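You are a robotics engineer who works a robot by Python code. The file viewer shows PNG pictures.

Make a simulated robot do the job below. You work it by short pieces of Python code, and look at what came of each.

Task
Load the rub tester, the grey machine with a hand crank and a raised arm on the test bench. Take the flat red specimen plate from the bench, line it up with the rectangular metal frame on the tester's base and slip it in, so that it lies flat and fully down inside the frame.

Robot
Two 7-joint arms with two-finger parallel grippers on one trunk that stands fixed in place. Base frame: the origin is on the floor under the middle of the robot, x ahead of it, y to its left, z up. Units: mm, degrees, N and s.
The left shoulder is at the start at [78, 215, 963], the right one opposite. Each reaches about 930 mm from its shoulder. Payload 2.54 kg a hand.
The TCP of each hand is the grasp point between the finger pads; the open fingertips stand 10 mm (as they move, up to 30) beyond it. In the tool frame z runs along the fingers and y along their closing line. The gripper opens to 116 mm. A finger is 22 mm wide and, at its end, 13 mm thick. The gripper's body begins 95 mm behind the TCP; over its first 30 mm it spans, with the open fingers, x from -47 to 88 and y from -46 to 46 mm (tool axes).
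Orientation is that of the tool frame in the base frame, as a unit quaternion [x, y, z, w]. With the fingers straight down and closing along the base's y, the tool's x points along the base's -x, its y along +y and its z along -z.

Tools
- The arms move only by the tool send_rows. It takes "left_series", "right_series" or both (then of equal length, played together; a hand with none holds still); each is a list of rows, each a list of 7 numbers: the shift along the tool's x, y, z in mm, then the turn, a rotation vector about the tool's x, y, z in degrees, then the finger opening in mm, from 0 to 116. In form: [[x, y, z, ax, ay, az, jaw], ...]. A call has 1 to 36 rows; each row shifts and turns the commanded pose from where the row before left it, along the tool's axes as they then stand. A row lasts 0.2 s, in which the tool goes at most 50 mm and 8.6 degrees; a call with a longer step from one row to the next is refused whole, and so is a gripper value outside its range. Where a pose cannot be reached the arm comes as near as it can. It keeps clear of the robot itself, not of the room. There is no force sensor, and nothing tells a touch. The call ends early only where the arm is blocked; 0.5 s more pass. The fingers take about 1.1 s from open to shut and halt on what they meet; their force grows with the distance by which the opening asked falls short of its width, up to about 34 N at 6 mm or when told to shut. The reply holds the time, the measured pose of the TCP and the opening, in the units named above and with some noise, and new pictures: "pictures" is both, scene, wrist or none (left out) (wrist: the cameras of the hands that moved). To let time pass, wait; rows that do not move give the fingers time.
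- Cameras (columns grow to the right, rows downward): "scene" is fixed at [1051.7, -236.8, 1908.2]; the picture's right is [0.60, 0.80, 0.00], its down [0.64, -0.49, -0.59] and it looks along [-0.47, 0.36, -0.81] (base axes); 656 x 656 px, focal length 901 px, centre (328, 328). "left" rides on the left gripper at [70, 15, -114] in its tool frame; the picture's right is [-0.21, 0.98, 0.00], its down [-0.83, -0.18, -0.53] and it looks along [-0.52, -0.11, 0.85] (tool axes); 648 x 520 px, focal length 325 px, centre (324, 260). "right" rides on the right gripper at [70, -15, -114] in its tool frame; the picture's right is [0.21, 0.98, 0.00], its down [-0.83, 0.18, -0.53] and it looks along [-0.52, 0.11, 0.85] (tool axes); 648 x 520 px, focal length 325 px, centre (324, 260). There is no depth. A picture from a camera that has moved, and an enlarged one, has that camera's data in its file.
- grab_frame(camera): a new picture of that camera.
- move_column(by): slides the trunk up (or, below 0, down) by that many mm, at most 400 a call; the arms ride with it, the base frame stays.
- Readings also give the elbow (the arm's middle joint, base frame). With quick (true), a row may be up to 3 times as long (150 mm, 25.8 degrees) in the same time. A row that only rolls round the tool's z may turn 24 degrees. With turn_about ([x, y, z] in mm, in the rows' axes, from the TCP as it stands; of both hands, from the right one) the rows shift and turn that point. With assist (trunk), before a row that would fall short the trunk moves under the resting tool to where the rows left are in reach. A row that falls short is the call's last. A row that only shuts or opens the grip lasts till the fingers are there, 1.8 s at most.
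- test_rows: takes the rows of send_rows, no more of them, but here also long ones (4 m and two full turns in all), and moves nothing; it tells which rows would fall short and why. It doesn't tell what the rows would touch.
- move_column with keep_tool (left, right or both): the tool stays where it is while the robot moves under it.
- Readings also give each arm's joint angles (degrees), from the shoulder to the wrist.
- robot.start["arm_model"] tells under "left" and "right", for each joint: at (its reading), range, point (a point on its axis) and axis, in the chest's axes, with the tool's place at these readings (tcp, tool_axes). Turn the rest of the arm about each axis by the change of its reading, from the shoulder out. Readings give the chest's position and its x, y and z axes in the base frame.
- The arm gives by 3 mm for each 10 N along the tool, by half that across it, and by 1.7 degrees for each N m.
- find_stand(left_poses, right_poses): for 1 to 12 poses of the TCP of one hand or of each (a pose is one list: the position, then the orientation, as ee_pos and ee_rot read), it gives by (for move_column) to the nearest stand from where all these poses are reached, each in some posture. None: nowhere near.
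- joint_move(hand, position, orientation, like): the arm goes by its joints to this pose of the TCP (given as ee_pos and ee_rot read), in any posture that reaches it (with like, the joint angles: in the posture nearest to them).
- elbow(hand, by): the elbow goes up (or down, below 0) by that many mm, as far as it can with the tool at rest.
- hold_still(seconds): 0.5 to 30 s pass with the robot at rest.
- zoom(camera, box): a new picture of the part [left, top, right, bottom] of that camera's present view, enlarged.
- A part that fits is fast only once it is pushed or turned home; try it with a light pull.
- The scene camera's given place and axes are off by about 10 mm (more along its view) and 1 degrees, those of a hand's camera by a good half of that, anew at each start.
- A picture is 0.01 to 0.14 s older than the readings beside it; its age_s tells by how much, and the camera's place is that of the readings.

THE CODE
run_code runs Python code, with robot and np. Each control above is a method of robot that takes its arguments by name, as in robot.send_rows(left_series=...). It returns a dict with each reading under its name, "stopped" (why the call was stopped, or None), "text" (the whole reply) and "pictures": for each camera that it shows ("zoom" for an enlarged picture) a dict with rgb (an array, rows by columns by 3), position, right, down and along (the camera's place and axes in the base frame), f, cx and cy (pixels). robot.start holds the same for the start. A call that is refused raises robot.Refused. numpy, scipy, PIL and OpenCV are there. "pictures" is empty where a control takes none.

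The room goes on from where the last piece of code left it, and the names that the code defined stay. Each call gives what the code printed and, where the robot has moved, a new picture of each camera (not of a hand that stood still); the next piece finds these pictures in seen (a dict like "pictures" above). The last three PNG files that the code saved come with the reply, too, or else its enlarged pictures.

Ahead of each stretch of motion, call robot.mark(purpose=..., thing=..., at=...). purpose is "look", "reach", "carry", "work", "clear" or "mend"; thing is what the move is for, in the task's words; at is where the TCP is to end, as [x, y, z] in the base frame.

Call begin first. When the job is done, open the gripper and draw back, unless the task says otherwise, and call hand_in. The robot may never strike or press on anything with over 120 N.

Request:
begin()

```text
The code runs in /workdir/runs/start0.
clock: 0.0
left_ee_pos: [476.0, 359.0, 1069.3]
left_ee_rot: [0.001, 1.0, 0.0, 0.0]
left_width: 116.3
left_joint angles: [-16.1, 135.0, 36.0, 82.9, 132.4, -104.9, 19.6]
left_elbow: [163.4, 454.8, 1205.1]
right_ee_pos: [477.1, -62.4, 1165.0]
right_ee_rot: [0.0, 1.0, 0.0, -0.001]
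right_width: 115.9
right_joint angles: [145.3, 15.1, -104.8, 62.2, -42.0, 115.2, -129.0]
right_elbow: [279.5, -287.9, 1241.2]
trunk travel left (down, up): [-200.0, 89.0]
chest position: [47.6, 0.9, 964.3]
chest axes: [[1.0, 0.0, 0.0], [0.0, 1.0, 0.0], [0.0, 0.0, 1.0]]
at 0 s; pictures: scene, right, left
```

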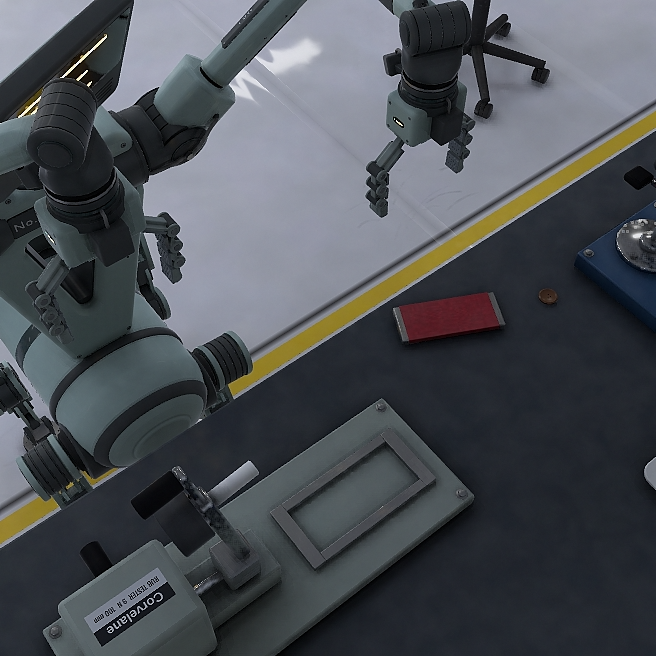

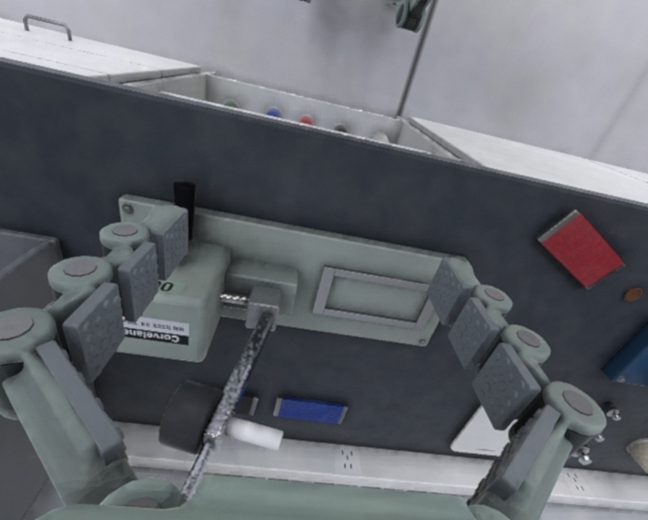

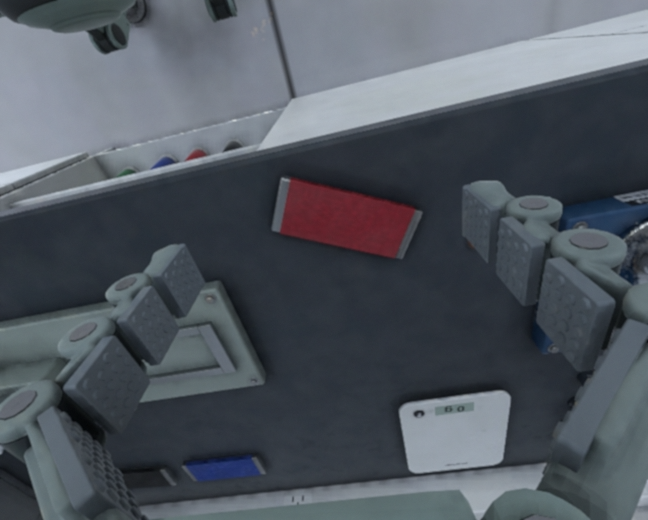

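```python
import numpy as np, json
from PIL import Image
S=robot.start
print(S.keys())
for k,v in S['pictures'].items():
    print(k,{a:(b if a!='rgb' else b.shape) for a,b in v.items()})
print(S['arm_model'])
z1=robot.zoom(camera='scene',box=[380,260,520,380])
z2=robot.zoom(camera='scene',box=[260,410,450,600])
z3=robot.zoom(camera='left',box=[255,150,435,290])
for z in (z1,z2,z3):
    print({a:(b if a!='rgb' else b.shape) for a,b in z['pictures']['zoom'].items()})
```

```text
dict_keys(['stopped', 'text', 'clock', 'left_ee_pos', 'left_ee_rot', 'left_width', 'left_joint angles', 'left_elbow', 'right_ee_pos', 'right_ee_rot', 'right_width', 'right_joint angles', 'right_elbow', 'trunk travel left (down, up)', 'chest position', 'chest axes', 'pictures', 'arm_model'])
scene {'position': array([1051.7, -236.8, 1908.2]), 'right': array([0.6041, 0.7969, 0.    ]), 'down': array([ 0.6442, -0.4884, -0.5886]), 'along': array([-0.4691,  0.3556, -0.8084]), 'f': 901.2, 'cx': 328.0, 'cy': 328.0, 'age_s': 0.044, 'rgb': (656, 656, 3)}
right {'position': array([ 408.1,  -76. , 1280.8]), 'right': array([-2.147e-01,  9.767e-01, -1.000e-04]), 'down': array([0.8252, 0.1814, 0.5349]), 'along': array([ 0.5224,  0.1148, -0.8449]), 'f': 325.3, 'cx': 324.0, 'cy': 260.0, 'age_s': 0.045, 'rgb': (520, 648, 3)}
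left {'position': array([ 406.8,  373.6, 1184.1]), 'right': array([2.155e-01, 9.765e-01, 1.000e-04]), 'down': array([ 0.8263, -0.1825,  0.5328]), 'along': array([ 0.5204, -0.1147, -0.8462]), 'f': 325.3, 'cx': 324.0, 'cy': 260.0, 'age_s': 0.036, 'rgb': (520, 648, 3)}
{'left': {'at': [-16.15, 134.97, 36.02, 82.9, 132.42, -104.9, 19.63], 'range': [[-66.0, 170.0], [-23.0, 147.0], [-147.0, 147.0], [2.0, 144.0], [-164.0, 164.0], [-115.0, 115.0], [-172.0, 172.0]], 'point': [[30.0, 150.6, 0.0], [30.0, 215.0, 0.0], [50.6, 289.3, 71.3], [116.7, 454.3, 241.1], [217.4, 434.0, 282.1], [427.8, 358.9, 341.6], [427.8, 358.9, 286.6]], 'axis': [[0.0, -1.0, 0.0], [0.9605, 0.0, -0.2781], [-0.1966, -0.7075, -0.6788], [0.4057, 0.5716, -0.7132], [-0.9101, 0.3249, -0.2573], [-0.3362, -0.9418, -0.0002], [-0.0003, -0.0001, 1.0]], 'slides': [False, False, False, False, False, False, False], 'tcp': [427.8, 358.9, 106.6], 'tool_axes': [[-1.0, 0.0002, -0.0003], [0.0002, 1.0, 0.0001], [0.0003, 0.0001, -1.0]]}, 'right': {'at': [145.28, 15.11, -104.79, 62.15, -41.98, 115.16, -128.98], 'range': [[-66.0, 170.0], [-23.0, 147.0], [-147.0, 147.0], [2.0, 144.0], [-164.0, 164.0], [-115.0, 115.0], [-172.0, 172.0]], 'point': [[30.0, -150.6, 0.0], [30.0, -215.0, 0.0], [87.7, -242.4, 83.3], [229.5, -287.6, 279.0], [297.9, -224.3, 338.7], [429.5, -61.7, 437.0], [429.5, -61.7, 382.0]], 'axis': [[0.0, -1.0, 0.0], [0.8219, 0.0, -0.5696], [0.5499, -0.2607, 0.7935], [-0.7568, 0.2465, 0.6054], [0.5693, 0.7036, 0.4252], [-0.7774, 0.629, 0.0], [0.0, 0.0001, -1.0]], 'slides': [False, False, False, False, False, False, False], 'tcp': [429.6, -61.7, 202.0], 'tool_axes': [[-1.0, 0.0, 0.0], [0.0, 1.0, 0.0001], [0.0, 0.0001, -1.0]]}}
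{'position': array([1051.7, -236.8, 1908.2]), 'right': array([0.6041, 0.7969, 0.    ]), 'down': array([ 0.6442, -0.4884, -0.5886]), 'along': array([-0.4691,  0.3556, -0.8084]), 'f': 4222.6, 'cx': -243.7, 'cy': 365.5, 'age_s': 0.044, 'rgb': (656, 656, 3)}
{'position': array([1051.7, -236.8, 1908.2]), 'right': array([0.6041, 0.7969, 0.    ]), 'down': array([ 0.6442, -0.4884, -0.5886]), 'along': array([-0.4691,  0.3556, -0.8084]), 'f': 3111.4, 'cx': 234.8, 'cy': -283.1, 'age_s': 0.044, 'rgb': (656, 656, 3)}
{'position': array([ 406.8,  373.6, 1184.1]), 'right': array([2.155e-01, 9.765e-01, 1.000e-04]), 'down': array([ 0.8263, -0.1825,  0.5328]), 'along': array([ 0.5204, -0.1147, -0.8462]), 'f': 1171.1, 'cx': 248.4, 'cy': 404.0, 'age_s': 0.036, 'rgb': (520, 648, 3)}
at 0 s; pictures: 002_zoom.png, 003_zoom.png, 004_zoom.png
```

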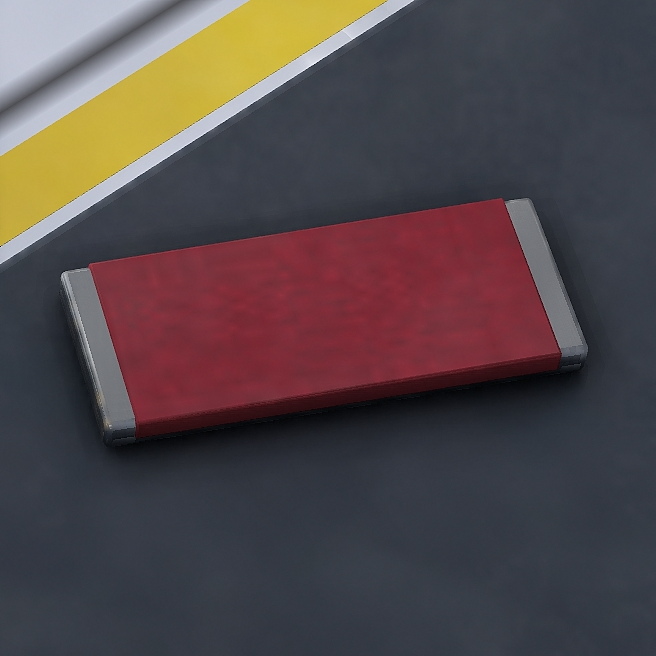

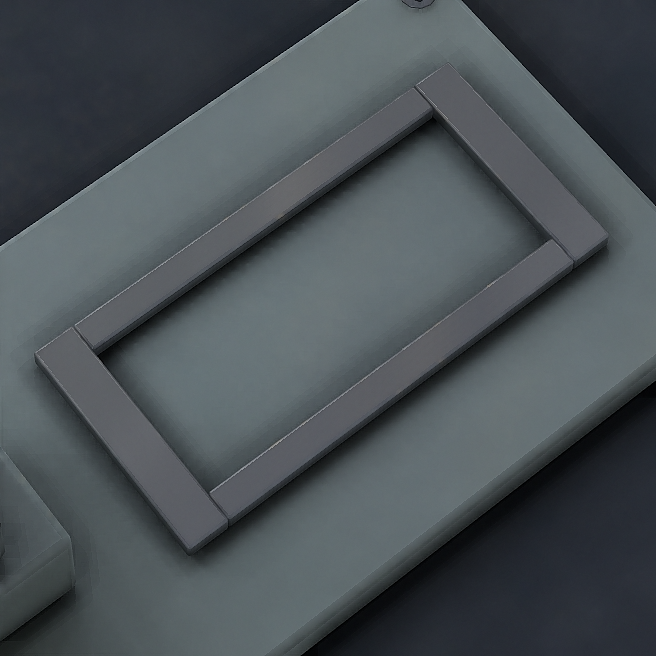

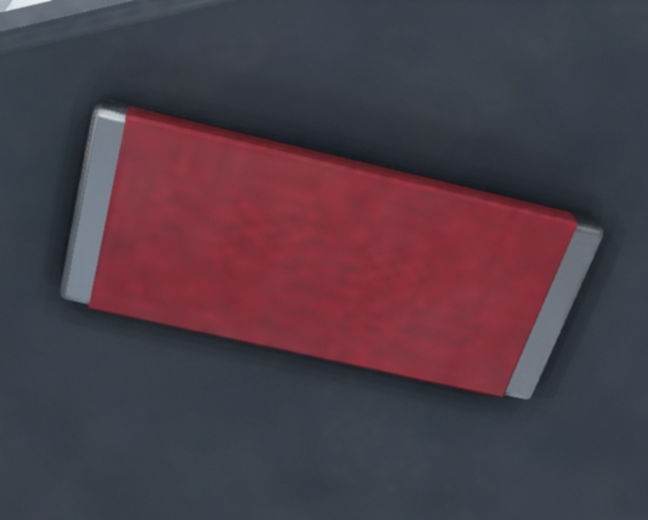

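```python
P={}
P['s_plate']=z1['pictures']['zoom'];P['s_frame']=z2['pictures']['zoom'];P['l_plate']=z3['pictures']['zoom']
P['r_frame']=robot.zoom(camera='right',box=[300,235,465,365])['pictures']['zoom']
P['r_plate']=robot.zoom(camera='right',box=[520,195,645,300])['pictures']['zoom']
P['l_frame']=robot.zoom(camera='left',box=[130,275,280,405])['pictures']['zoom']
```

```text
at 0 s; pictures: 005_zoom.png, 006_zoom.png, 007_zoom.png
```

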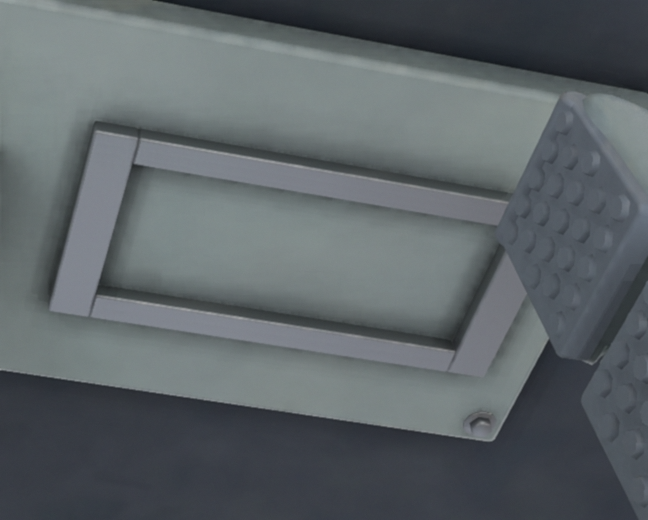

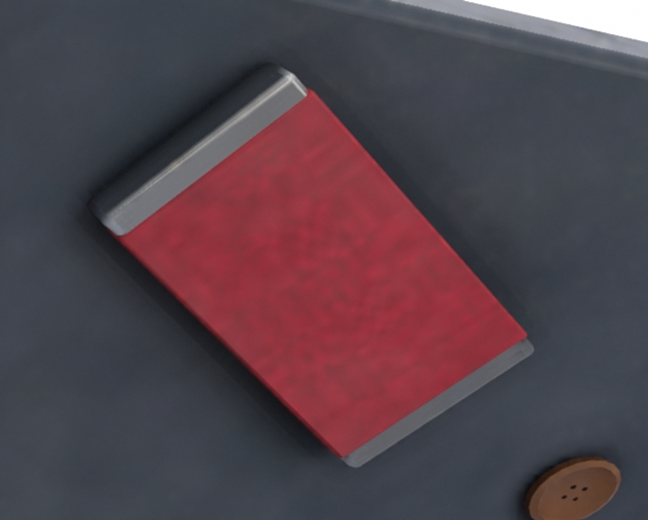

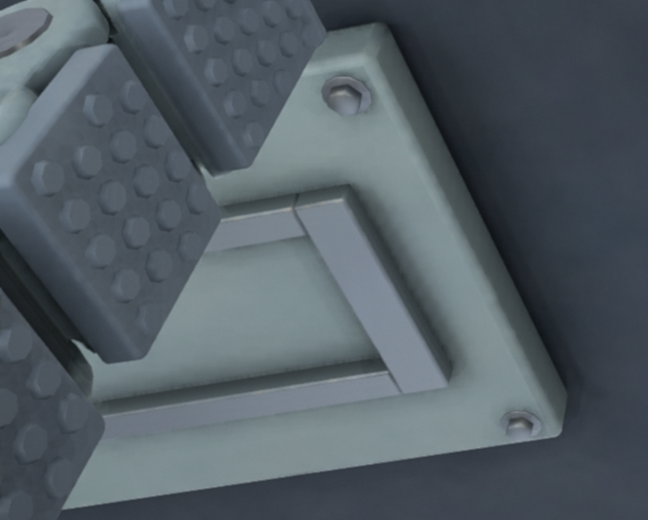

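```python
def ray(p,u,v):
    d=p['along']+p['right']*(u-p['cx'])/p['f']+p['down']*(v-p['cy'])/p['f']
    return np.array(p['position'],float),d/np.linalg.norm(d)
def tri(obs):
    A=np.zeros((3,3));b=np.zeros(3);R=[]
    for k,u,v in obs:
        o,d=ray(P[k],u,v);M=np.eye(3)-np.outer(d,d);A+=M;b+=M@o;R.append((o,M))
    x=np.linalg.solve(A,b)
    return x,[round(float(np.linalg.norm(M@(x-o))),1) for o,M in R]
def onz(p,u,v,z):
    o,d=ray(p,u,v);return o+d*(z-o[2])/d[2]
def proj(p,X):
    d=np.array(X)-p['position'];z=d@p['along']
    return np.array([p['cx']+p['f']*(d@p['right'])/z,p['cy']+p['f']*(d@p['down'])/z])
np.set_printoptions(precision=1,suppress=True)
OBS={'A':[('s_plate',89,263),('l_plate',126,117),('r_plate',311,92)],
'B':[('s_plate',503,199),('l_plate',577,224),('r_plate',527,337)],
'C':[('s_plate',560,352),('l_plate',503,396),('r_plate',343,458)],
'D':[('s_plate',136,423),('l_plate',89,307),('r_plate',120,237)],
'F1':[('s_frame',35,355),('r_frame',96,127)],
'F2':[('s_frame',452,65),('l_frame',343,195)],
'F3':[('s_frame',608,238),('r_frame',486,376),('l_frame',447,387)],
'F4':[('s_frame',190,549),('r_frame',50,310)],
'J1':[('s_frame',73,326),('r_frame',139,135)],
'J2':[('s_frame',416,86),('l_frame',294,205)],
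'J3':[('s_frame',573,261),('r_frame',447,371),('l_frame',402,394)],
'J4':[('s_frame',229,520),('r_frame',89,316)]}
X={}
for k,o in OBS.items():
    X[k],r=tri(o);print(k,X[k],r)
    if len(o)==3: print('   hands only',tri(o[1:]))
for a,b in ['AB','BC','CD','DA',('F1','F2'),('F2','F3'),('F3','F4'),('F4','F1'),('J1','J2'),('J4','J3')]:
    d=X[b]-X[a];print(a,b,np.linalg.norm(d).round(1),np.degrees(np.arctan2(d[1],d[0])).round(1))
```

```text
A [500.5 313.  879.5] [13.7, 6.9, 16.7]
   hands only (array([511. , 316.1, 857.7]), [5.2, 5.2])
B [557.8 429.  879.9] [13.4, 6.4, 18.0]
   hands only (array([574.1, 441.6, 850.8]), [3.9, 3.9])
C [610.2 402.8 879.8] [12.8, 6.6, 17.2]
   hands only (array([628.9, 412.6, 853.2]), [2.9, 2.9])
D [553.3 286.6 879.1] [12.5, 7.1, 15.5]
   hands only (array([565.8, 288.5, 858.7]), [4.2, 4.2])
F1 [647.8 -20.1 909.5] [2.8, 2.8]
F2 [641.9 178.8 894.3] [2.7, 2.7]
F3 [736.5 172.1 894.1] [7.9, 10.6, 6.7]
   hands only (array([751.4, 170.6, 880.9]), [2.4, 2.4])
F4 [735.3 -18.7 907.8] [3.0, 3.0]
J1 [647.3  -4.2 910.4] [3.4, 3.4]
J2 [641.5 162.7 895. ] [3.4, 3.4]
J3 [736.4 155.6 894.6] [8.4, 11.3, 7.2]
   hands only (array([752.2, 153.4, 880.6]), [2.7, 2.7])
J4 [735.2  -2.8 907.8] [3.5, 3.5]
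A B 129.3 63.7
B C 58.6 -26.5
C D 129.3 -116.1
D A 59.1 153.4
F1 F2 199.6 91.7
F2 F3 94.9 -4.1
F3 F4 191.3 -90.4
F4 F1 87.5 -179.1
J1 J2 167.7 92.0
J4 J3 159.0 89.5
at 0 s; pictures: none, as the robot has not moved
```

```python
P['s_fA']=robot.zoom(camera='scene',box=[255,470,364,579])['pictures']['zoom']
P['s_fB']=robot.zoom(camera='scene',box=[350,405,459,514])['pictures']['zoom']
P['s_pl']=robot.zoom(camera='scene',box=[390,262,508,380])['pictures']['zoom']
```

```text
at 0 s; pictures: 008_zoom.png, 009_zoom.png, 010_zoom.png
```

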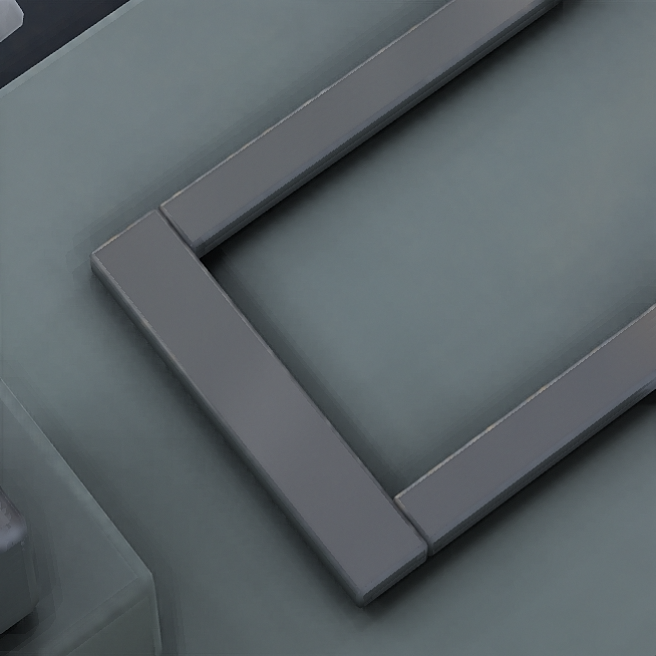

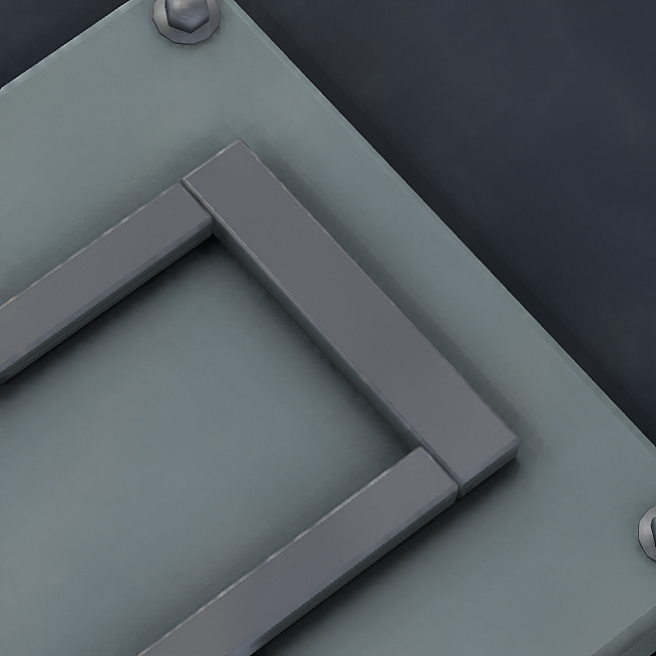

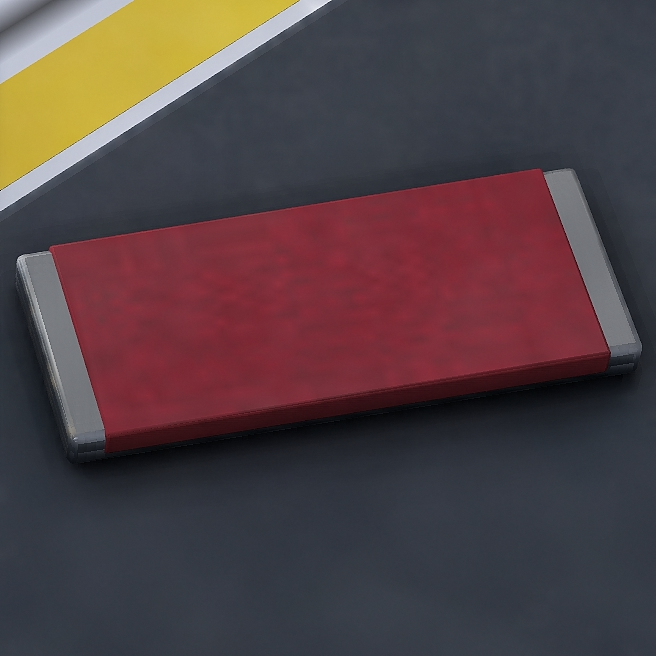

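```python
from scipy.spatial.transform import Rotation as Rot
from scipy.optimize import least_squares
for k in ('scene','left','right'): P[k[0]+'0']=S['pictures'][k]
print('peg tip',tri([('s0',254,468),('r0',282,439)]))
print('peg root',tri([('s0',215,492),('r0',230,428)]))
print('pivot',tri([('s0',240,555),('r0',266,312)]))
P['s_arm']=robot.zoom(camera='scene',box=[110,440,300,630])['pictures']['zoom']
P['r_arm']=robot.zoom(camera='right',box=[100,250,400,520])['pictures']['zoom']
P['s_lh']=robot.zoom(camera='scene',box=[340,70,500,230])['pictures']['zoom']
```

```text
peg tip (array([ 688.4,  -51.1, 1127.2]), [0.2, 0.2])
peg root (array([ 685.7,  -95.2, 1124.8]), [1.1, 1.1])
pivot (array([692.5, -86.7, 969.4]), [1.8, 1.8])
at 0 s; pictures: 011_zoom.png, 012_zoom.png, 013_zoom.png
```

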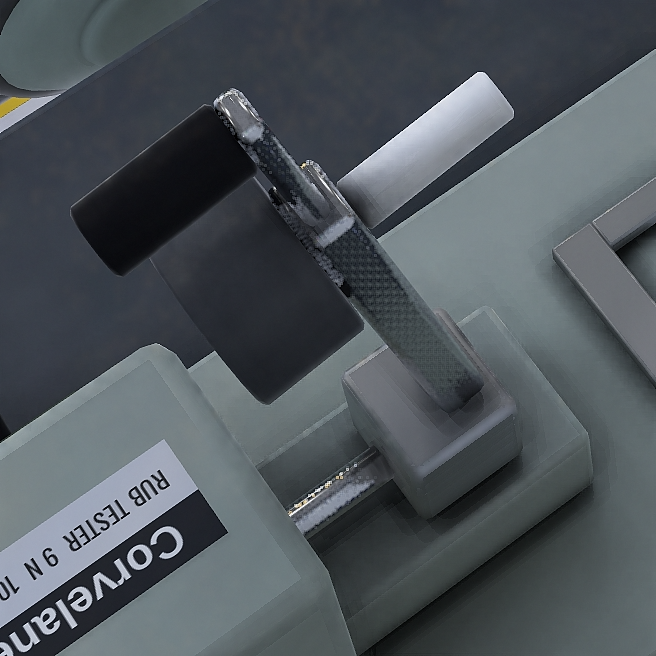

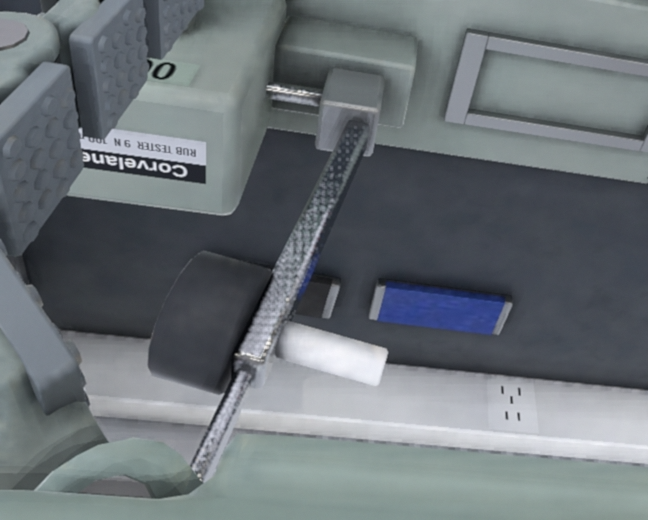

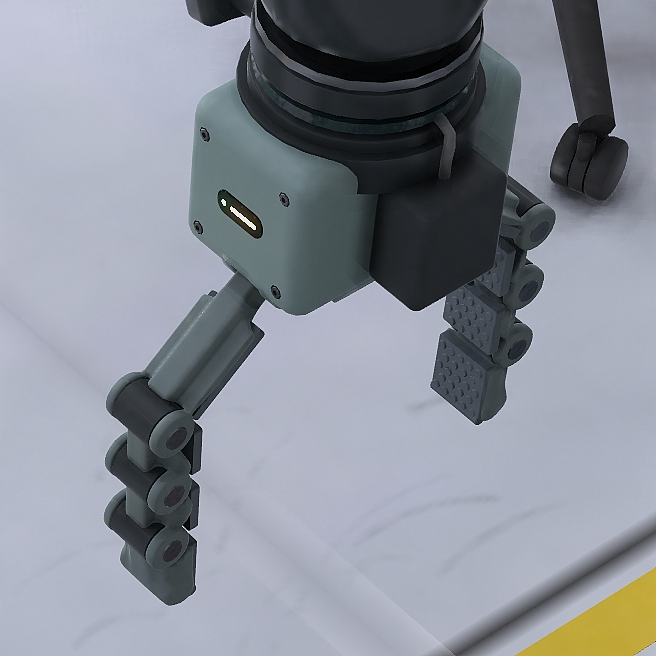

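```python
rs=[robot.grab_frame(camera='left') for i in range(4)]
for r in rs:
    print({k:v for k,v in r.items() if k in('left_ee_pos','left_ee_rot','left_width','clock')}, r['pictures']['left']['position'], np.array2string(r['pictures']['left']['along'],precision=4))
print(rs[0].keys())

def camname(k): return k[0]
def corr(p,e):
    R=np.array([p['right'],p['down'],p['along']]).T
    U,_,Vt=np.linalg.svd(R);R=U@Vt
    R2=R@Rot.from_rotvec(np.radians(e[3:6])).as_matrix()
    q=dict(p);q['position']=p['position']+R@e[:3];q['right'],q['down'],q['along']=R2.T
    return q
def rect(c,yaw,l,w,dz=0):
    a=np.radians(yaw);u=np.array([np.cos(a),np.sin(a),0]);n=np.array([np.sin(a),-np.cos(a),0])
    return np.array(c)+u*l+n*w+np.array([0,0,dz])
def model(x):
    pc,pyaw,pL,pW=x[18:21],x[21],x[22],x[23]
    fc,fyaw,fL,fW,fJ,fI=x[24:27],x[27],x[28],x[29],x[30],x[31]
    M={}
    for n,(a,b) in zip('ABCD',[(-1,-1),(1,-1),(1,1),(-1,1)]): M[n]=rect(pc,pyaw,a*pL/2,b*pW/2)
    for i,(a,b) in enumerate([(-1,-1),(1,-1),(1,1),(-1,1)]):
        M['F%d'%(i+1)]=rect(fc,fyaw,a*fL/2,b*fW/2);M['J%d'%(i+1)]=rect(fc,fyaw,a*fJ/2,b*fW/2);M['I%d'%(i+1)]=rect(fc,fyaw,a*fJ/2,b*fI/2)
    return M
OBS['I1']=[('s_fA',196,247),('r_frame',133,164)]
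OBS['I2']=[('s_fB',214,216),('l_frame',308,235)]
OBS['I3']=[('s_fB',420,447),('r_frame',456,350),('l_frame',389,372)]
OBS['I4']=[('s_fA',394,497),('r_frame',95,293)]
FREE={'peg':[('s_arm',498,94),('r_arm',384,367)],
'scr':[('s0',461.5,492.5),('r_frame',481,427),('l_frame',519,426)],
'scr2':[('s_fB',186,10),('l_frame',343,100)],
'btn':[('s0',547.5,295.5),('r_plate',575,492)]}
x0=np.r_[np.zeros(18),555,358,870,63.7,129,59,690,78,895,90,195,90,160,62]
fr=list(FREE);x0=np.r_[x0,np.concatenate([tri(FREE[k])[0] for k in fr])]
def res(x):
    E={'s':x[0:6],'l':x[6:12],'r':x[12:18]};M=model(x)
    for i,k in enumerate(fr): M[k]=x[32+3*i:35+3*i]
    r=[]
    C={k:corr(p,E[k[0]]) for k,p in P.items()}
    for n,o in list(OBS.items())+list(FREE.items()):
        for k,u,v in o: r+=list((proj(C[k],M[n])-[u,v])/(2.0 if n in OBS else 3.0 if k[1]!='0' else 1))
    r+=list(E['s']/[6,6,10,.6,.6,.6])+list(E['l']/[3.5,3.5,3.5,.4,.4,.4])+list(E['r']/[3.5,3.5,3.5,.4,.4,.4])
    return np.array(r)
sol=least_squares(res,x0);x=sol.x
sd=np.sqrt(np.diag(np.linalg.inv(sol.jac.T@sol.jac)))
np.set_printoptions(precision=2,suppress=True,linewidth=160)
print(sol.cost,len(sol.fun));print(x[:18].reshape(3,6));print(x[18:24],sd[18:24]);print(x[24:32],sd[24:32]);print(x[32:].reshape(-1,3))
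```

```text
{} [ 406.8  373.6 1184.1] [ 0.5204 -0.1147 -0.8462]
{} [ 406.8  373.6 1184.1] [ 0.5204 -0.1147 -0.8462]
{} [ 406.8  373.6 1184.1] [ 0.5204 -0.1147 -0.8462]
{} [ 406.8  373.6 1184.1] [ 0.5204 -0.1147 -0.8462]
dict_keys(['stopped', 'text', 'taken', 'pictures'])
21.877473101023746 114
[[ 4.7  -2.41  2.22 -0.96  0.26  0.22]
 [ 0.06  2.17  4.35  0.08  0.15 -0.06]
 [ 0.03 -2.57 -4.31  0.44  0.86  0.35]]
[561.2  364.35 868.69  63.67 131.78  59.83] [3.08 3.41 4.18 0.28 1.17 0.59]
[700.46  81.32 883.64  90.23 189.62  89.76 155.8   66.38] [3.39 2.81 4.08 0.26 1.58 0.81 1.28 0.65]
[[ 699.51  -48.79 1118.35]
 [ 777.15  189.92  878.59]
 [ 621.98  188.37  879.5 ]
 [ 617.8   507.21  860.14]]
at 0 s; pictures: none, as the robot has not moved
```

```python
from scipy.spatial.transform import Slerp
def Rdown(yaw_x):  # fingers down, tool x at this heading
    a=np.radians(yaw_x);xx=np.array([np.cos(a),np.sin(a),0]);zz=np.array([0,0,-1.])
    return Rot.from_matrix(np.array([xx,np.cross(zz,xx),zz]).T)
cmd={'p':np.array([476.0,359.0,1069.8]),'R':Rot.from_quat([0,1,0,0]),'w':116.}
def rows_from(path,c=None):
    c=c or cmd;p,R=c['p'],c['R'];rows=[]
    for q,Q,w in path:
        rows.append([float(v) for v in (*R.inv().apply(q-p),*np.degrees((R.inv()*Q).as_rotvec()),w)]);p,R=q,Q
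    return rows
def ease(n,a=0.25):
    t=(np.arange(n)+.5)/n;v=np.minimum(1,np.minimum(t,1-t)/a);s=np.cumsum(v);return s/s[-1]
def line(q,Q,w,n,c=None):
    c=c or cmd;sl=Slerp([0,1],Rot.concatenate([c['R'],Q]))
    return [(c['p']+(np.array(q)-c['p'])*s,sl(min(s,1)),c['w']+(w-c['w'])*min(1,s)) for s in ease(n)]
LOG=[]
def go(path,pictures=None):
    kw={'pictures':pictures} if pictures else {}
    r=robot.send_rows(left_series=rows_from(path),**kw)
    cmd['p'],cmd['R'],cmd['w']=path[-1];LOG.append(r)
    Rm=Rot.from_quat(r['left_ee_rot'])
    print('stopped',r['stopped'],'pos',r['left_ee_pos'],'cmd',cmd['p'],'rot err',np.degrees((Rm*cmd['R'].inv()).as_rotvec()),'w',r['left_width'],'\njoints',r['left_joint angles'],'elbow',r['left_elbow'],'chest',r['chest position'])
    return r
way=[(np.array([561,364,945.]),Rdown(63.7),80),(np.array([561,364,885.]),Rdown(63.7),80),(np.array([561,364,960.]),Rdown(63.7),80),(np.array([700,81,960.]),Rdown(90.2),80),(np.array([700,81,905.]),Rdown(90.2),80)]
print(robot.test_rows(left_series=rows_from(way))['text'])
way2=[(p,R*Rot.from_euler('z',180,degrees=True),w) for p,R,w in way]
print(robot.test_rows(left_series=rows_from(way2))['text'])
```

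```text
left hand would fall short: row 4, 5 (row 4: joint 1, 2 at its end (1 is at the shoulder); short by 157.0 mm and 13.0 degrees; another posture of the arm reaches the last pose; with assist the robot looks for a place from which the rows are in reach)
left hand would fall short: row 4, 5 (row 4: joint 1, 2 at its end (1 is at the shoulder); short by 157.0 mm and 13.0 degrees; another posture of the arm reaches the last pose; with assist the robot looks for a place from which the rows are in reach)
at 0 s; pictures: scene
```

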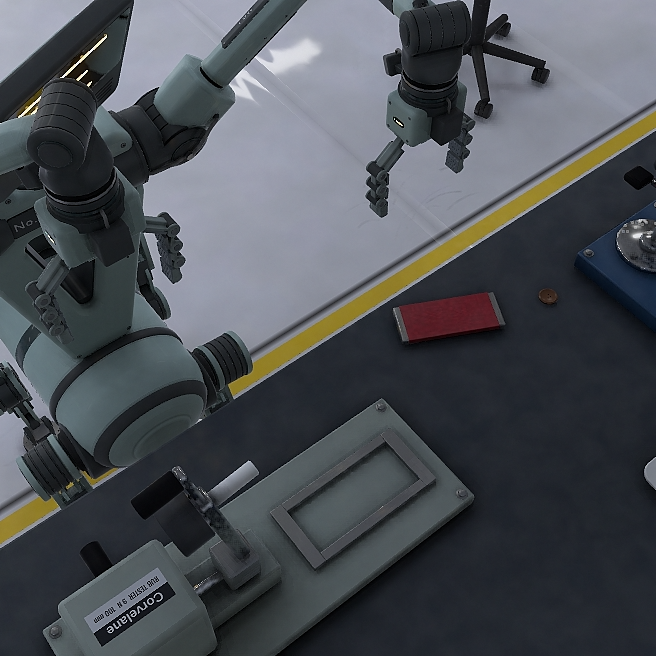

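```python
AM=S['arm_model'];CH=np.array(S['chest position'])
def fk(q,hand='left',ch=CH):
    m=AM[hand];R=np.eye(3);t=np.zeros(3);pts=[]
    for a,p,ax,qi in zip(m['at'],m['point'],m['axis'],q):
        p=np.array(p);ax=np.array(ax)/np.linalg.norm(ax)
        pts.append(R@p+t+ch)
        Ri=Rot.from_rotvec(ax*np.radians(qi-a)).as_matrix()
        t=t+R@(p-Ri@p);R=R@Ri
    return R@np.array(m['tcp'])+t+ch,R@np.array(m['tool_axes']).T,np.array(pts)
def ik(p,R,q0,hand='left',ch=CH,reg=0.02):
    rg=np.array(AM[hand]['range']);Rm=R.as_matrix()
    def f(q):
        a,b,_=fk(q,hand,ch);return np.r_[a-p,np.degrees(Rot.from_matrix(b@Rm.T).as_rotvec())*5,reg*(q-q0)]
    s=least_squares(f,np.clip(q0,rg[:,0]+1.1,rg[:,1]-1.1),bounds=(rg[:,0]+1,rg[:,1]-1));return s.x,np.linalg.norm(s.fun[:6])
rng=np.random.default_rng(0);rg=np.array(AM['left']['range'])
np.set_printoptions(precision=0,suppress=True,linewidth=160)
for nm,(p,R,w) in (('pick',way[1]),('place',way[4])):
    out=[]
    for i in range(40):
        q,e=ik(p,R,rng.uniform(rg[:,0],rg[:,1]),reg=0.002)
        if e<1: out.append((q,fk(q)[2][3],np.min(np.minimum(q-rg[:,0],rg[:,1]-q))))
    print(nm)
    for q,el,mg in sorted(out,key=lambda o:o[0][0]): print(q,el,round(mg))
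print(robot.find_stand(left_poses=[[*map(float,p),*map(float,R.as_quat())] for p,R,w in way])['text'])
```

```text
pick
[ -65.  121.   80.   87.  102. -102.  -88.] [ 260.  504. 1045.] 1
[-48. 125.  55.  87. -67.  92.  89.] [ 246.  492. 1100.] 18
[-45. 127.  50.  87. -65.  90.  88.] [ 244.  487. 1112.] 20
[-44. 127.  48.  87. 116. -89. -92.] [ 243.  485. 1116.] 20
[-42. 129.  44.  87. -62.  87.  87.] [ 241.  480. 1127.] 18
[-41. 129.  43.  87. -61.  87.  86.] [ 240.  479. 1130.] 18
[-30. 143.  17.  87. -42.  74.  76.] [ 235.  420. 1202.] 4
[-29. 146.  14.  87. -38.  72.  74.] [ 236.  408. 1211.] 1
[ 93.  57. -68.  87. -90. 114.  93.] [281. 501. 982.] 1
[ 93.  57. -68.  87. -90. 114.  93.] [281. 501. 982.] 1
[  93.   57.  -68.   87.   90. -114.  -87.] [281. 501. 982.] 1
[  94.   58.  -70.   87.   91. -113.  -87.] [280. 501. 986.] 2
[  97.   58.  -75.   87.   93. -112.  -87.] [277. 503. 994.] 3
[ 127.  -22.  118.   87. -125.  -82. -170.] [ 347.  101. 1157.] 1
[127. -22. 118.  87.  55.  82.  10.] [ 347.  101. 1157.] 1
[127. -22. 118.  87.  55.  82.  10.] [ 347.  101. 1157.] 1
[127. -22. 118.  87.  55.  82.  10.] [ 347.  101. 1157.] 1
[ 144.   -7.  146.   87. -153.  -67. -153.] [ 298.  181. 1235.] 1
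[ 144.   47. -146.   87.  -56.   83.   84.] [ 237.  464. 1153.] 1
[ 144.   47. -146.   87.  -56.   83.   84.] [ 237.  464. 1153.] 1
place
[  96.    6.  -60.   41.   69. -114.  -58.] [ 425.  233. 1008.] 1
[  96.    6.  -60.   41.   69. -114.  -58.] [ 425.  233. 1008.] 1
[  96.    6.  -60.   41.   69. -114.  -58.] [ 425.  233. 1008.] 1
[  96.    6.  -60.   41.   69. -114.  -58.] [ 425.  233. 1008.] 1
[  96.    6.  -61.   41. -109.  113.  123.] [ 425.  234. 1011.] 2
[  97.    6.  -63.   41. -107.  113.  123.] [ 424.  236. 1013.] 2
[ 111.    8. -104.   41.  -69.   99.  122.] [ 407.  244. 1082.] 16
[ 111.    8. -104.   41.  -68.   98.  122.] [ 406.  244. 1083.] 17
[ 111.    8. -104.   41.  112.  -98.  -58.] [ 406.  244. 1083.] 17
[ 114.    6. -116.   41.  -58.   95.  120.] [ 400.  237. 1101.] 20
[ 117.    5. -123.   41.  -51.   93.  119.] [ 395.  230. 1112.] 22
by: None
at 0 s; pictures: scene
```

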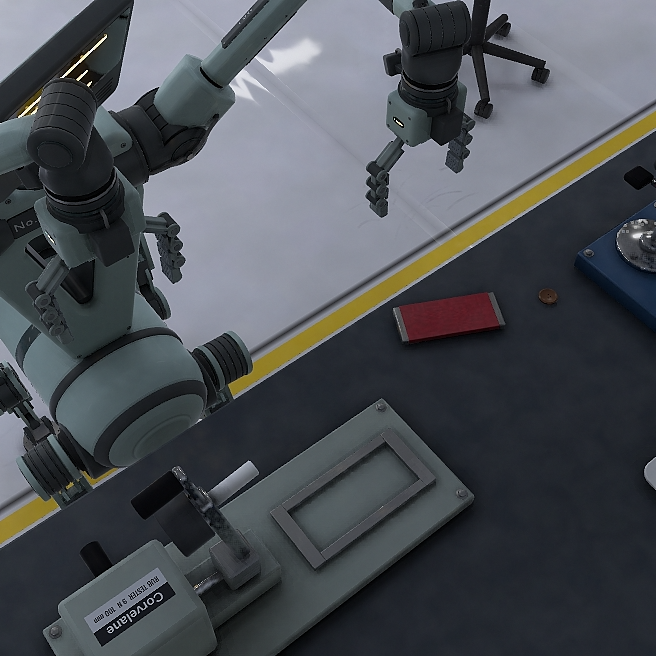

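```python
for p,R,w in way:
    print(p,robot.find_stand(left_poses=[[*map(float,p),*map(float,R.as_quat())]])['text'].split('\n')[0])
q0=np.array(S['left_joint angles'])
for seed in ([120,55,-110,87,112,-100,-88],[110,55,-95,87,105,-105,-88],[135,50,-130,87,120,-92,-92]):
  for z in (960,):
    q1,e=ik(np.array([561,364,z]),Rdown(63.7),np.array(seed,float));print('target',q1,round(e,2))
    for s in np.linspace(0,1,9):
        a,b,pts=fk(q0+(q1-q0)*s);print('  ',a,(b[:,2]*100),pts[3])
```

```text
[561. 364. 945.] by: 0.0
[561. 364. 885.] by: 0.0
[561. 364. 960.] by: 0.0
[700.  81. 960.] by: None
[700.  81. 905.] by: None
target [ 127.   53. -108.   80.  109. -106.  -91.] 0.0
   [ 475.  360. 1071.] [   0.    0. -100.] [ 164.  455. 1206.]
   [ 426.  472. 1068.] [  9.  -9. -99.] [  90.  500. 1170.]
   [ 388.  541. 1021.] [ 15. -23. -96.] [  47.  534. 1108.]
   [384. 561. 954.] [ 17. -37. -91.] [  43.  556. 1040.]
   [415. 537. 897.] [ 13. -49. -86.] [ 75. 566. 986.]
   [462. 485. 869.] [  5. -52. -85.] [131. 562. 961.]
   [509. 426. 874.] [ -3. -45. -89.] [193. 547. 973.]
   [543. 381. 905.] [ -5. -27. -96.] [ 241.  521. 1022.]
   [561. 364. 960.] [   0.   -0. -100.] [ 259.  486. 1095.]
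target [ 118.   55.  -93.   80.  103. -112.  -89.] 0.0
   [ 475.  360. 1071.] [   0.    0. -100.] [ 164.  455. 1206.]
   [ 428.  469. 1070.] [  9.  -8. -99.] [  94.  499. 1171.]
   [ 389.  539. 1028.] [ 14. -19. -97.] [  52.  533. 1112.]
   [381. 564. 966.] [ 15. -32. -93.] [  46.  555. 1046.]
   [405. 549. 910.] [ 12. -43. -90.] [ 74. 565. 990.]
   [450. 505. 878.] [  5. -47. -88.] [126. 563. 960.]
   [498. 449. 879.] [ -2. -41. -91.] [187. 549. 963.]
   [537. 398. 908.] [ -4. -25. -97.] [ 241.  524. 1001.]
   [561. 364. 960.] [   0.   -0. -100.] [ 272.  489. 1065.]
target [ 140.   49. -129.   80.  119.  -98.  -95.] 0.0
   [ 475.  360. 1071.] [   0.    0. -100.] [ 164.  455. 1206.]
   [ 424.  477. 1063.] [ 10. -12. -99.] [  85.  502. 1167.]
   [ 389.  542. 1006.] [ 17. -29. -94.] [  42.  538. 1099.]
   [395. 551. 932.] [ 18. -46. -87.] [  44.  559. 1027.]
   [434. 510. 876.] [ 13. -58. -80.] [ 86. 566. 976.]
   [485. 444. 854.] [  3. -60. -80.] [149. 559. 961.]
   [526. 383. 865.] [ -6. -51. -86.] [210. 539. 991.]
   [551. 351. 899.] [ -7. -29. -95.] [ 246.  509. 1056.]
   [561. 364. 960.] [   0.    0. -100.] [ 242.  471. 1140.]
at 0 s; pictures: scene
```

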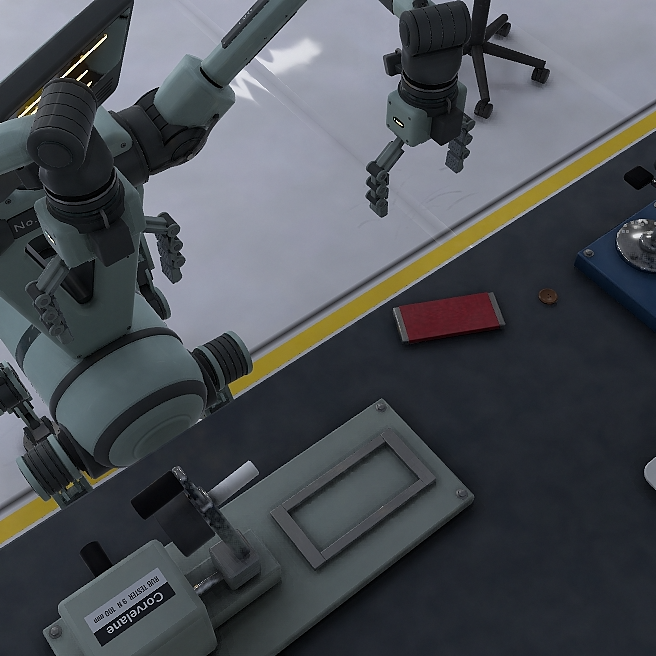

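```python
def fs(p,R): return robot.find_stand(left_poses=[[*map(float,p),*map(float,R.as_quat())]])['text'].split('\n')[0]
for p in ([700,81,905],[680,81,905],[660,81,905],[640,81,905],[700,120,905],[700,160,905],[700,215,905],[730,215,905],[600,81,905],[600,140,905]):
    print(p,fs(p,Rdown(90)),fs(p,Rdown(270)))
for z in (1020,1060,1100):
  for seed in ([115,55,-95,80,105,-108,-88],[130,50,-115,80,112,-102,-92]):
    q1,e=ik(np.array([561,364,z]),Rdown(63.7),np.array(seed,float))
    T=np.array([fk(q0+(q1-q0)*s)[0] for s in np.linspace(0,1,21)])
    print(z,'target',q1,round(e,2),'lowest',T[T[:,2].argmin()],'max y',T[:,1].max().round())
```

```text
[700, 81, 905] by: None by: None
[680, 81, 905] by: 0.0 by: 0.0
[660, 81, 905] by: 0.0 by: 0.0
[640, 81, 905] by: 0.0 by: 0.0
[700, 120, 905] by: 0.0 by: 0.0
[700, 160, 905] by: 0.0 by: 0.0
[700, 215, 905] by: 0.0 by: 0.0
[730, 215, 905] by: None by: None
[600, 81, 905] by: 0.0 by: 0.0
[600, 140, 905] by: 0.0 by: 0.0
1020 target [ 128.   49. -102.   72.  108. -114.  -93.] 0.01 lowest [475. 483. 890.] max y 568.0
1020 target [ 135.   48. -113.   72.  114. -110.  -95.] 0.0 lowest [465. 489. 883.] max y 564.0
1060 target [ 136.   44. -112.   65.  115. -114.  -97.] 0.01 lowest [471. 493. 891.] max y 570.0
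1060 target [ 137.   44. -113.   65.  115. -114.  -97.] 0.0 lowest [471. 493. 890.] max y 570.0
1100 target [ 143.   38. -124.   56.  122. -114. -103.] 0.02 lowest [466. 502. 883.] max y 571.0
1100 target [ 143.   38. -124.   56.  122. -114. -103.] 0.01 lowest [466. 502. 883.] max y 571.0
at 0 s; pictures: scene
```

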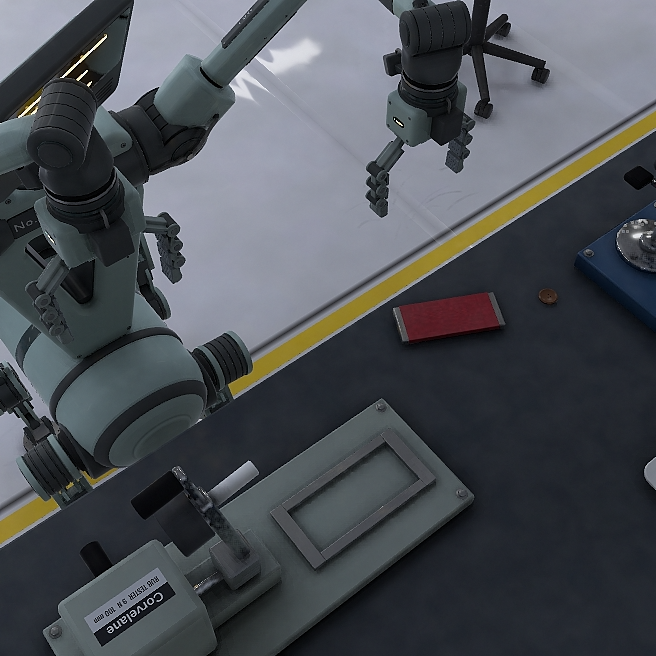

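```python
E={'s':x[0:6],'l':x[6:12],'r':x[12:18]}
cs=corr(P['s0'],E['s']);cl=corr(P['l0'],E['l'])
for nm,uv in dict(edge1=(400,292),edge2=(650,133),bluecorner=(577,255),blue2=(655,205),dish=(640,243),knob=(638,177)).items():
    print(nm,[onz(cs,*uv,z) for z in (856,900,950)])
for uv in ((565,208),(647,195),(535,345),(630,240)): print(uv,[onz(cl,*uv,z) for z in (856,900,950)])
t=robot.zoom(camera='scene',box=[500,150,656,350])
t=robot.zoom(camera='left',box=[480,150,648,380])
```

```text
edge1 [array([479., 343., 856.]), array([503., 319., 900.]), array([531., 292., 950.])]
edge2 [array([478., 895., 856.]), array([502., 848., 900.]), array([529., 794., 950.])]
bluecorner [array([588., 602., 856.]), array([608., 567., 900.]), array([630., 527., 950.])]
blue2 [array([592., 775., 856.]), array([611., 733., 900.]), array([633., 685., 950.])]
dish [array([630., 696., 856.]), array([648., 657., 900.]), array([668., 613., 950.])]
knob [array([534., 800., 856.]), array([556., 757., 900.]), array([581., 708., 950.])]
(565, 208) [array([602., 597., 856.]), array([576., 567., 900.]), array([547., 532., 950.])]
(647, 195) [array([605., 679., 856.]), array([578., 637., 900.]), array([549., 590., 950.])]
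(535, 345) [array([814., 591., 856.]), array([759., 562., 900.]), array([697., 528., 950.])]
(630, 240) [array([659., 676., 856.]), array([626., 635., 900.]), array([587., 589., 950.])]
at 0 s; pictures: 050_zoom.png, 051_zoom.png
```

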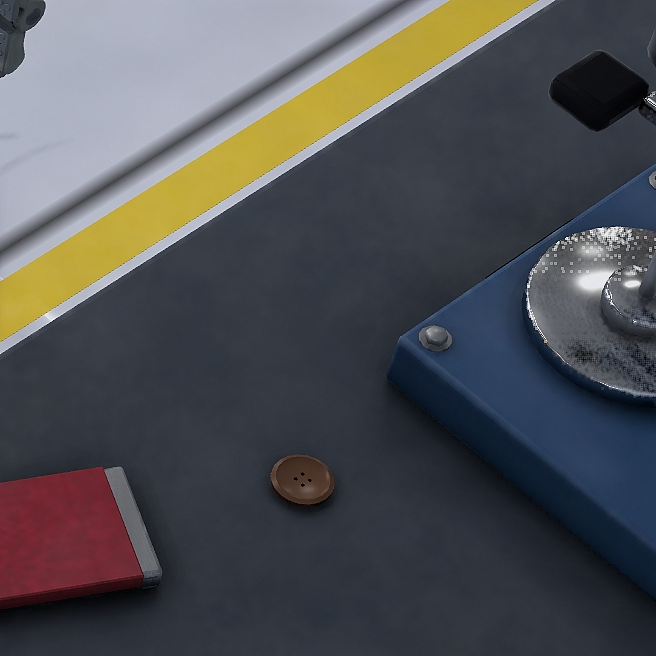

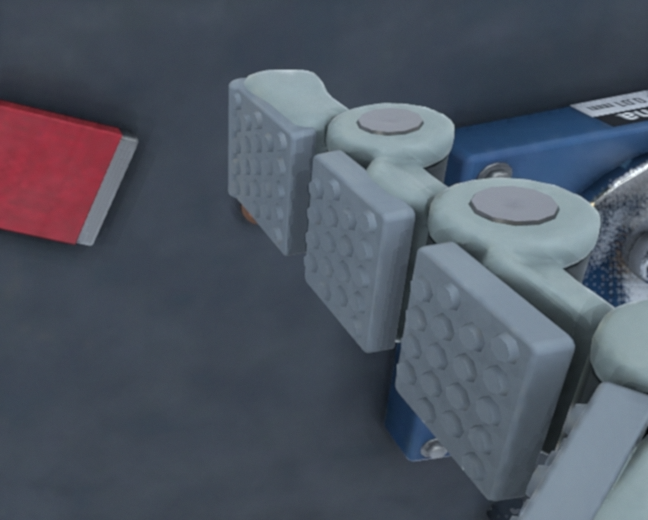

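```python
pt=np.array([561,364,985.]);Rt=Rdown(63.7)
q1,e=ik(pt,Rt,np.array([125,52,-105,76,108,-108,-91.]));print(q1,e)
robot.mark(purpose='reach',thing='red specimen plate',at=[561,364,985])
try:
    r=robot.joint_move(hand='left',position=[float(v) for v in pt],orientation=[float(v) for v in Rt.as_quat()],like=[float(v) for v in q1])
    print(r['text']);LOG.append(r);cmd['p'],cmd['R']=pt,Rt
except robot.Refused as ex: print('refused',ex)
```

```text
[ 127.   52. -104.   77.  108. -110.  -91.] 0.00017807456039296938
clock: 5.5
left_ee_pos: [560.1, 364.0, 985.1]
left_ee_rot: [0.85, 0.527, -0.003, 0.001]
left_width: 116.3
left_joint angles: [125.4, 52.3, -101.7, 76.2, 107.5, -111.2, -91.3]
left_elbow: [265.2, 478.8, 1092.3]
right_ee_pos: [477.1, -62.3, 1165.0]
right_ee_rot: [0.0, 1.0, 0.0, -0.001]
right_width: 115.9
right_joint angles: [145.4, 14.9, -105.0, 61.8, -41.8, 115.3, -129.2]
right_elbow: [278.2, -285.0, 1242.2]
trunk travel left (down, up): [-200.0, 89.0]
chest position: [48.0, -0.5, 961.2]
chest axes: [[1.0, 0.0, 0.0], [0.0, 1.0, 0.0], [0.0, 0.0, 1.0]]
at 6 s; pictures: scene, left
```

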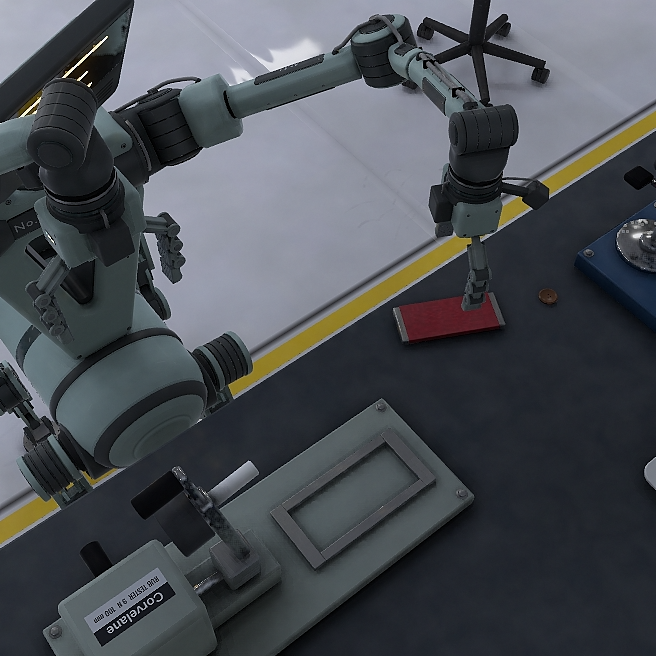

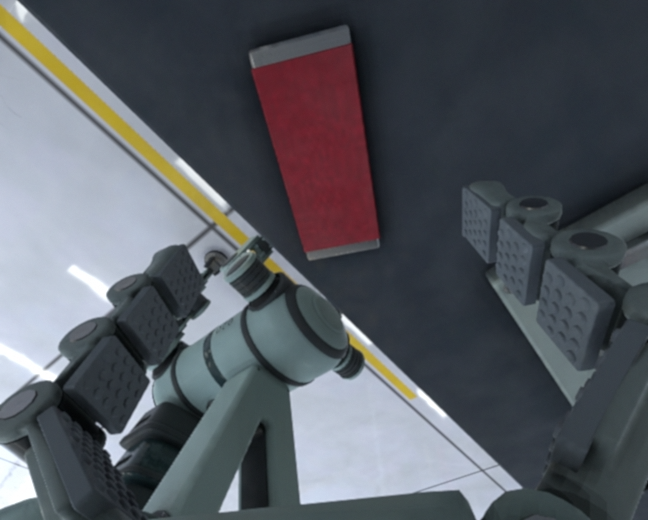

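```python
print(robot.test_rows(left_series=rows_from(way))['text'])
r1=r
P['l1']=seen['left']
P['l1a']=robot.zoom(camera='left',box=[230,10,380,130])['pictures']['zoom']
P['l1b']=robot.zoom(camera='left',box=[275,180,415,292])['pictures']['zoom']
P['s1h']=robot.zoom(camera='scene',box=[415,200,545,330])['pictures']['zoom']
```

```text
every row is in reach
at 6 s; pictures: scene, 055_zoom.png, 056_zoom.png, 057_zoom.png
```

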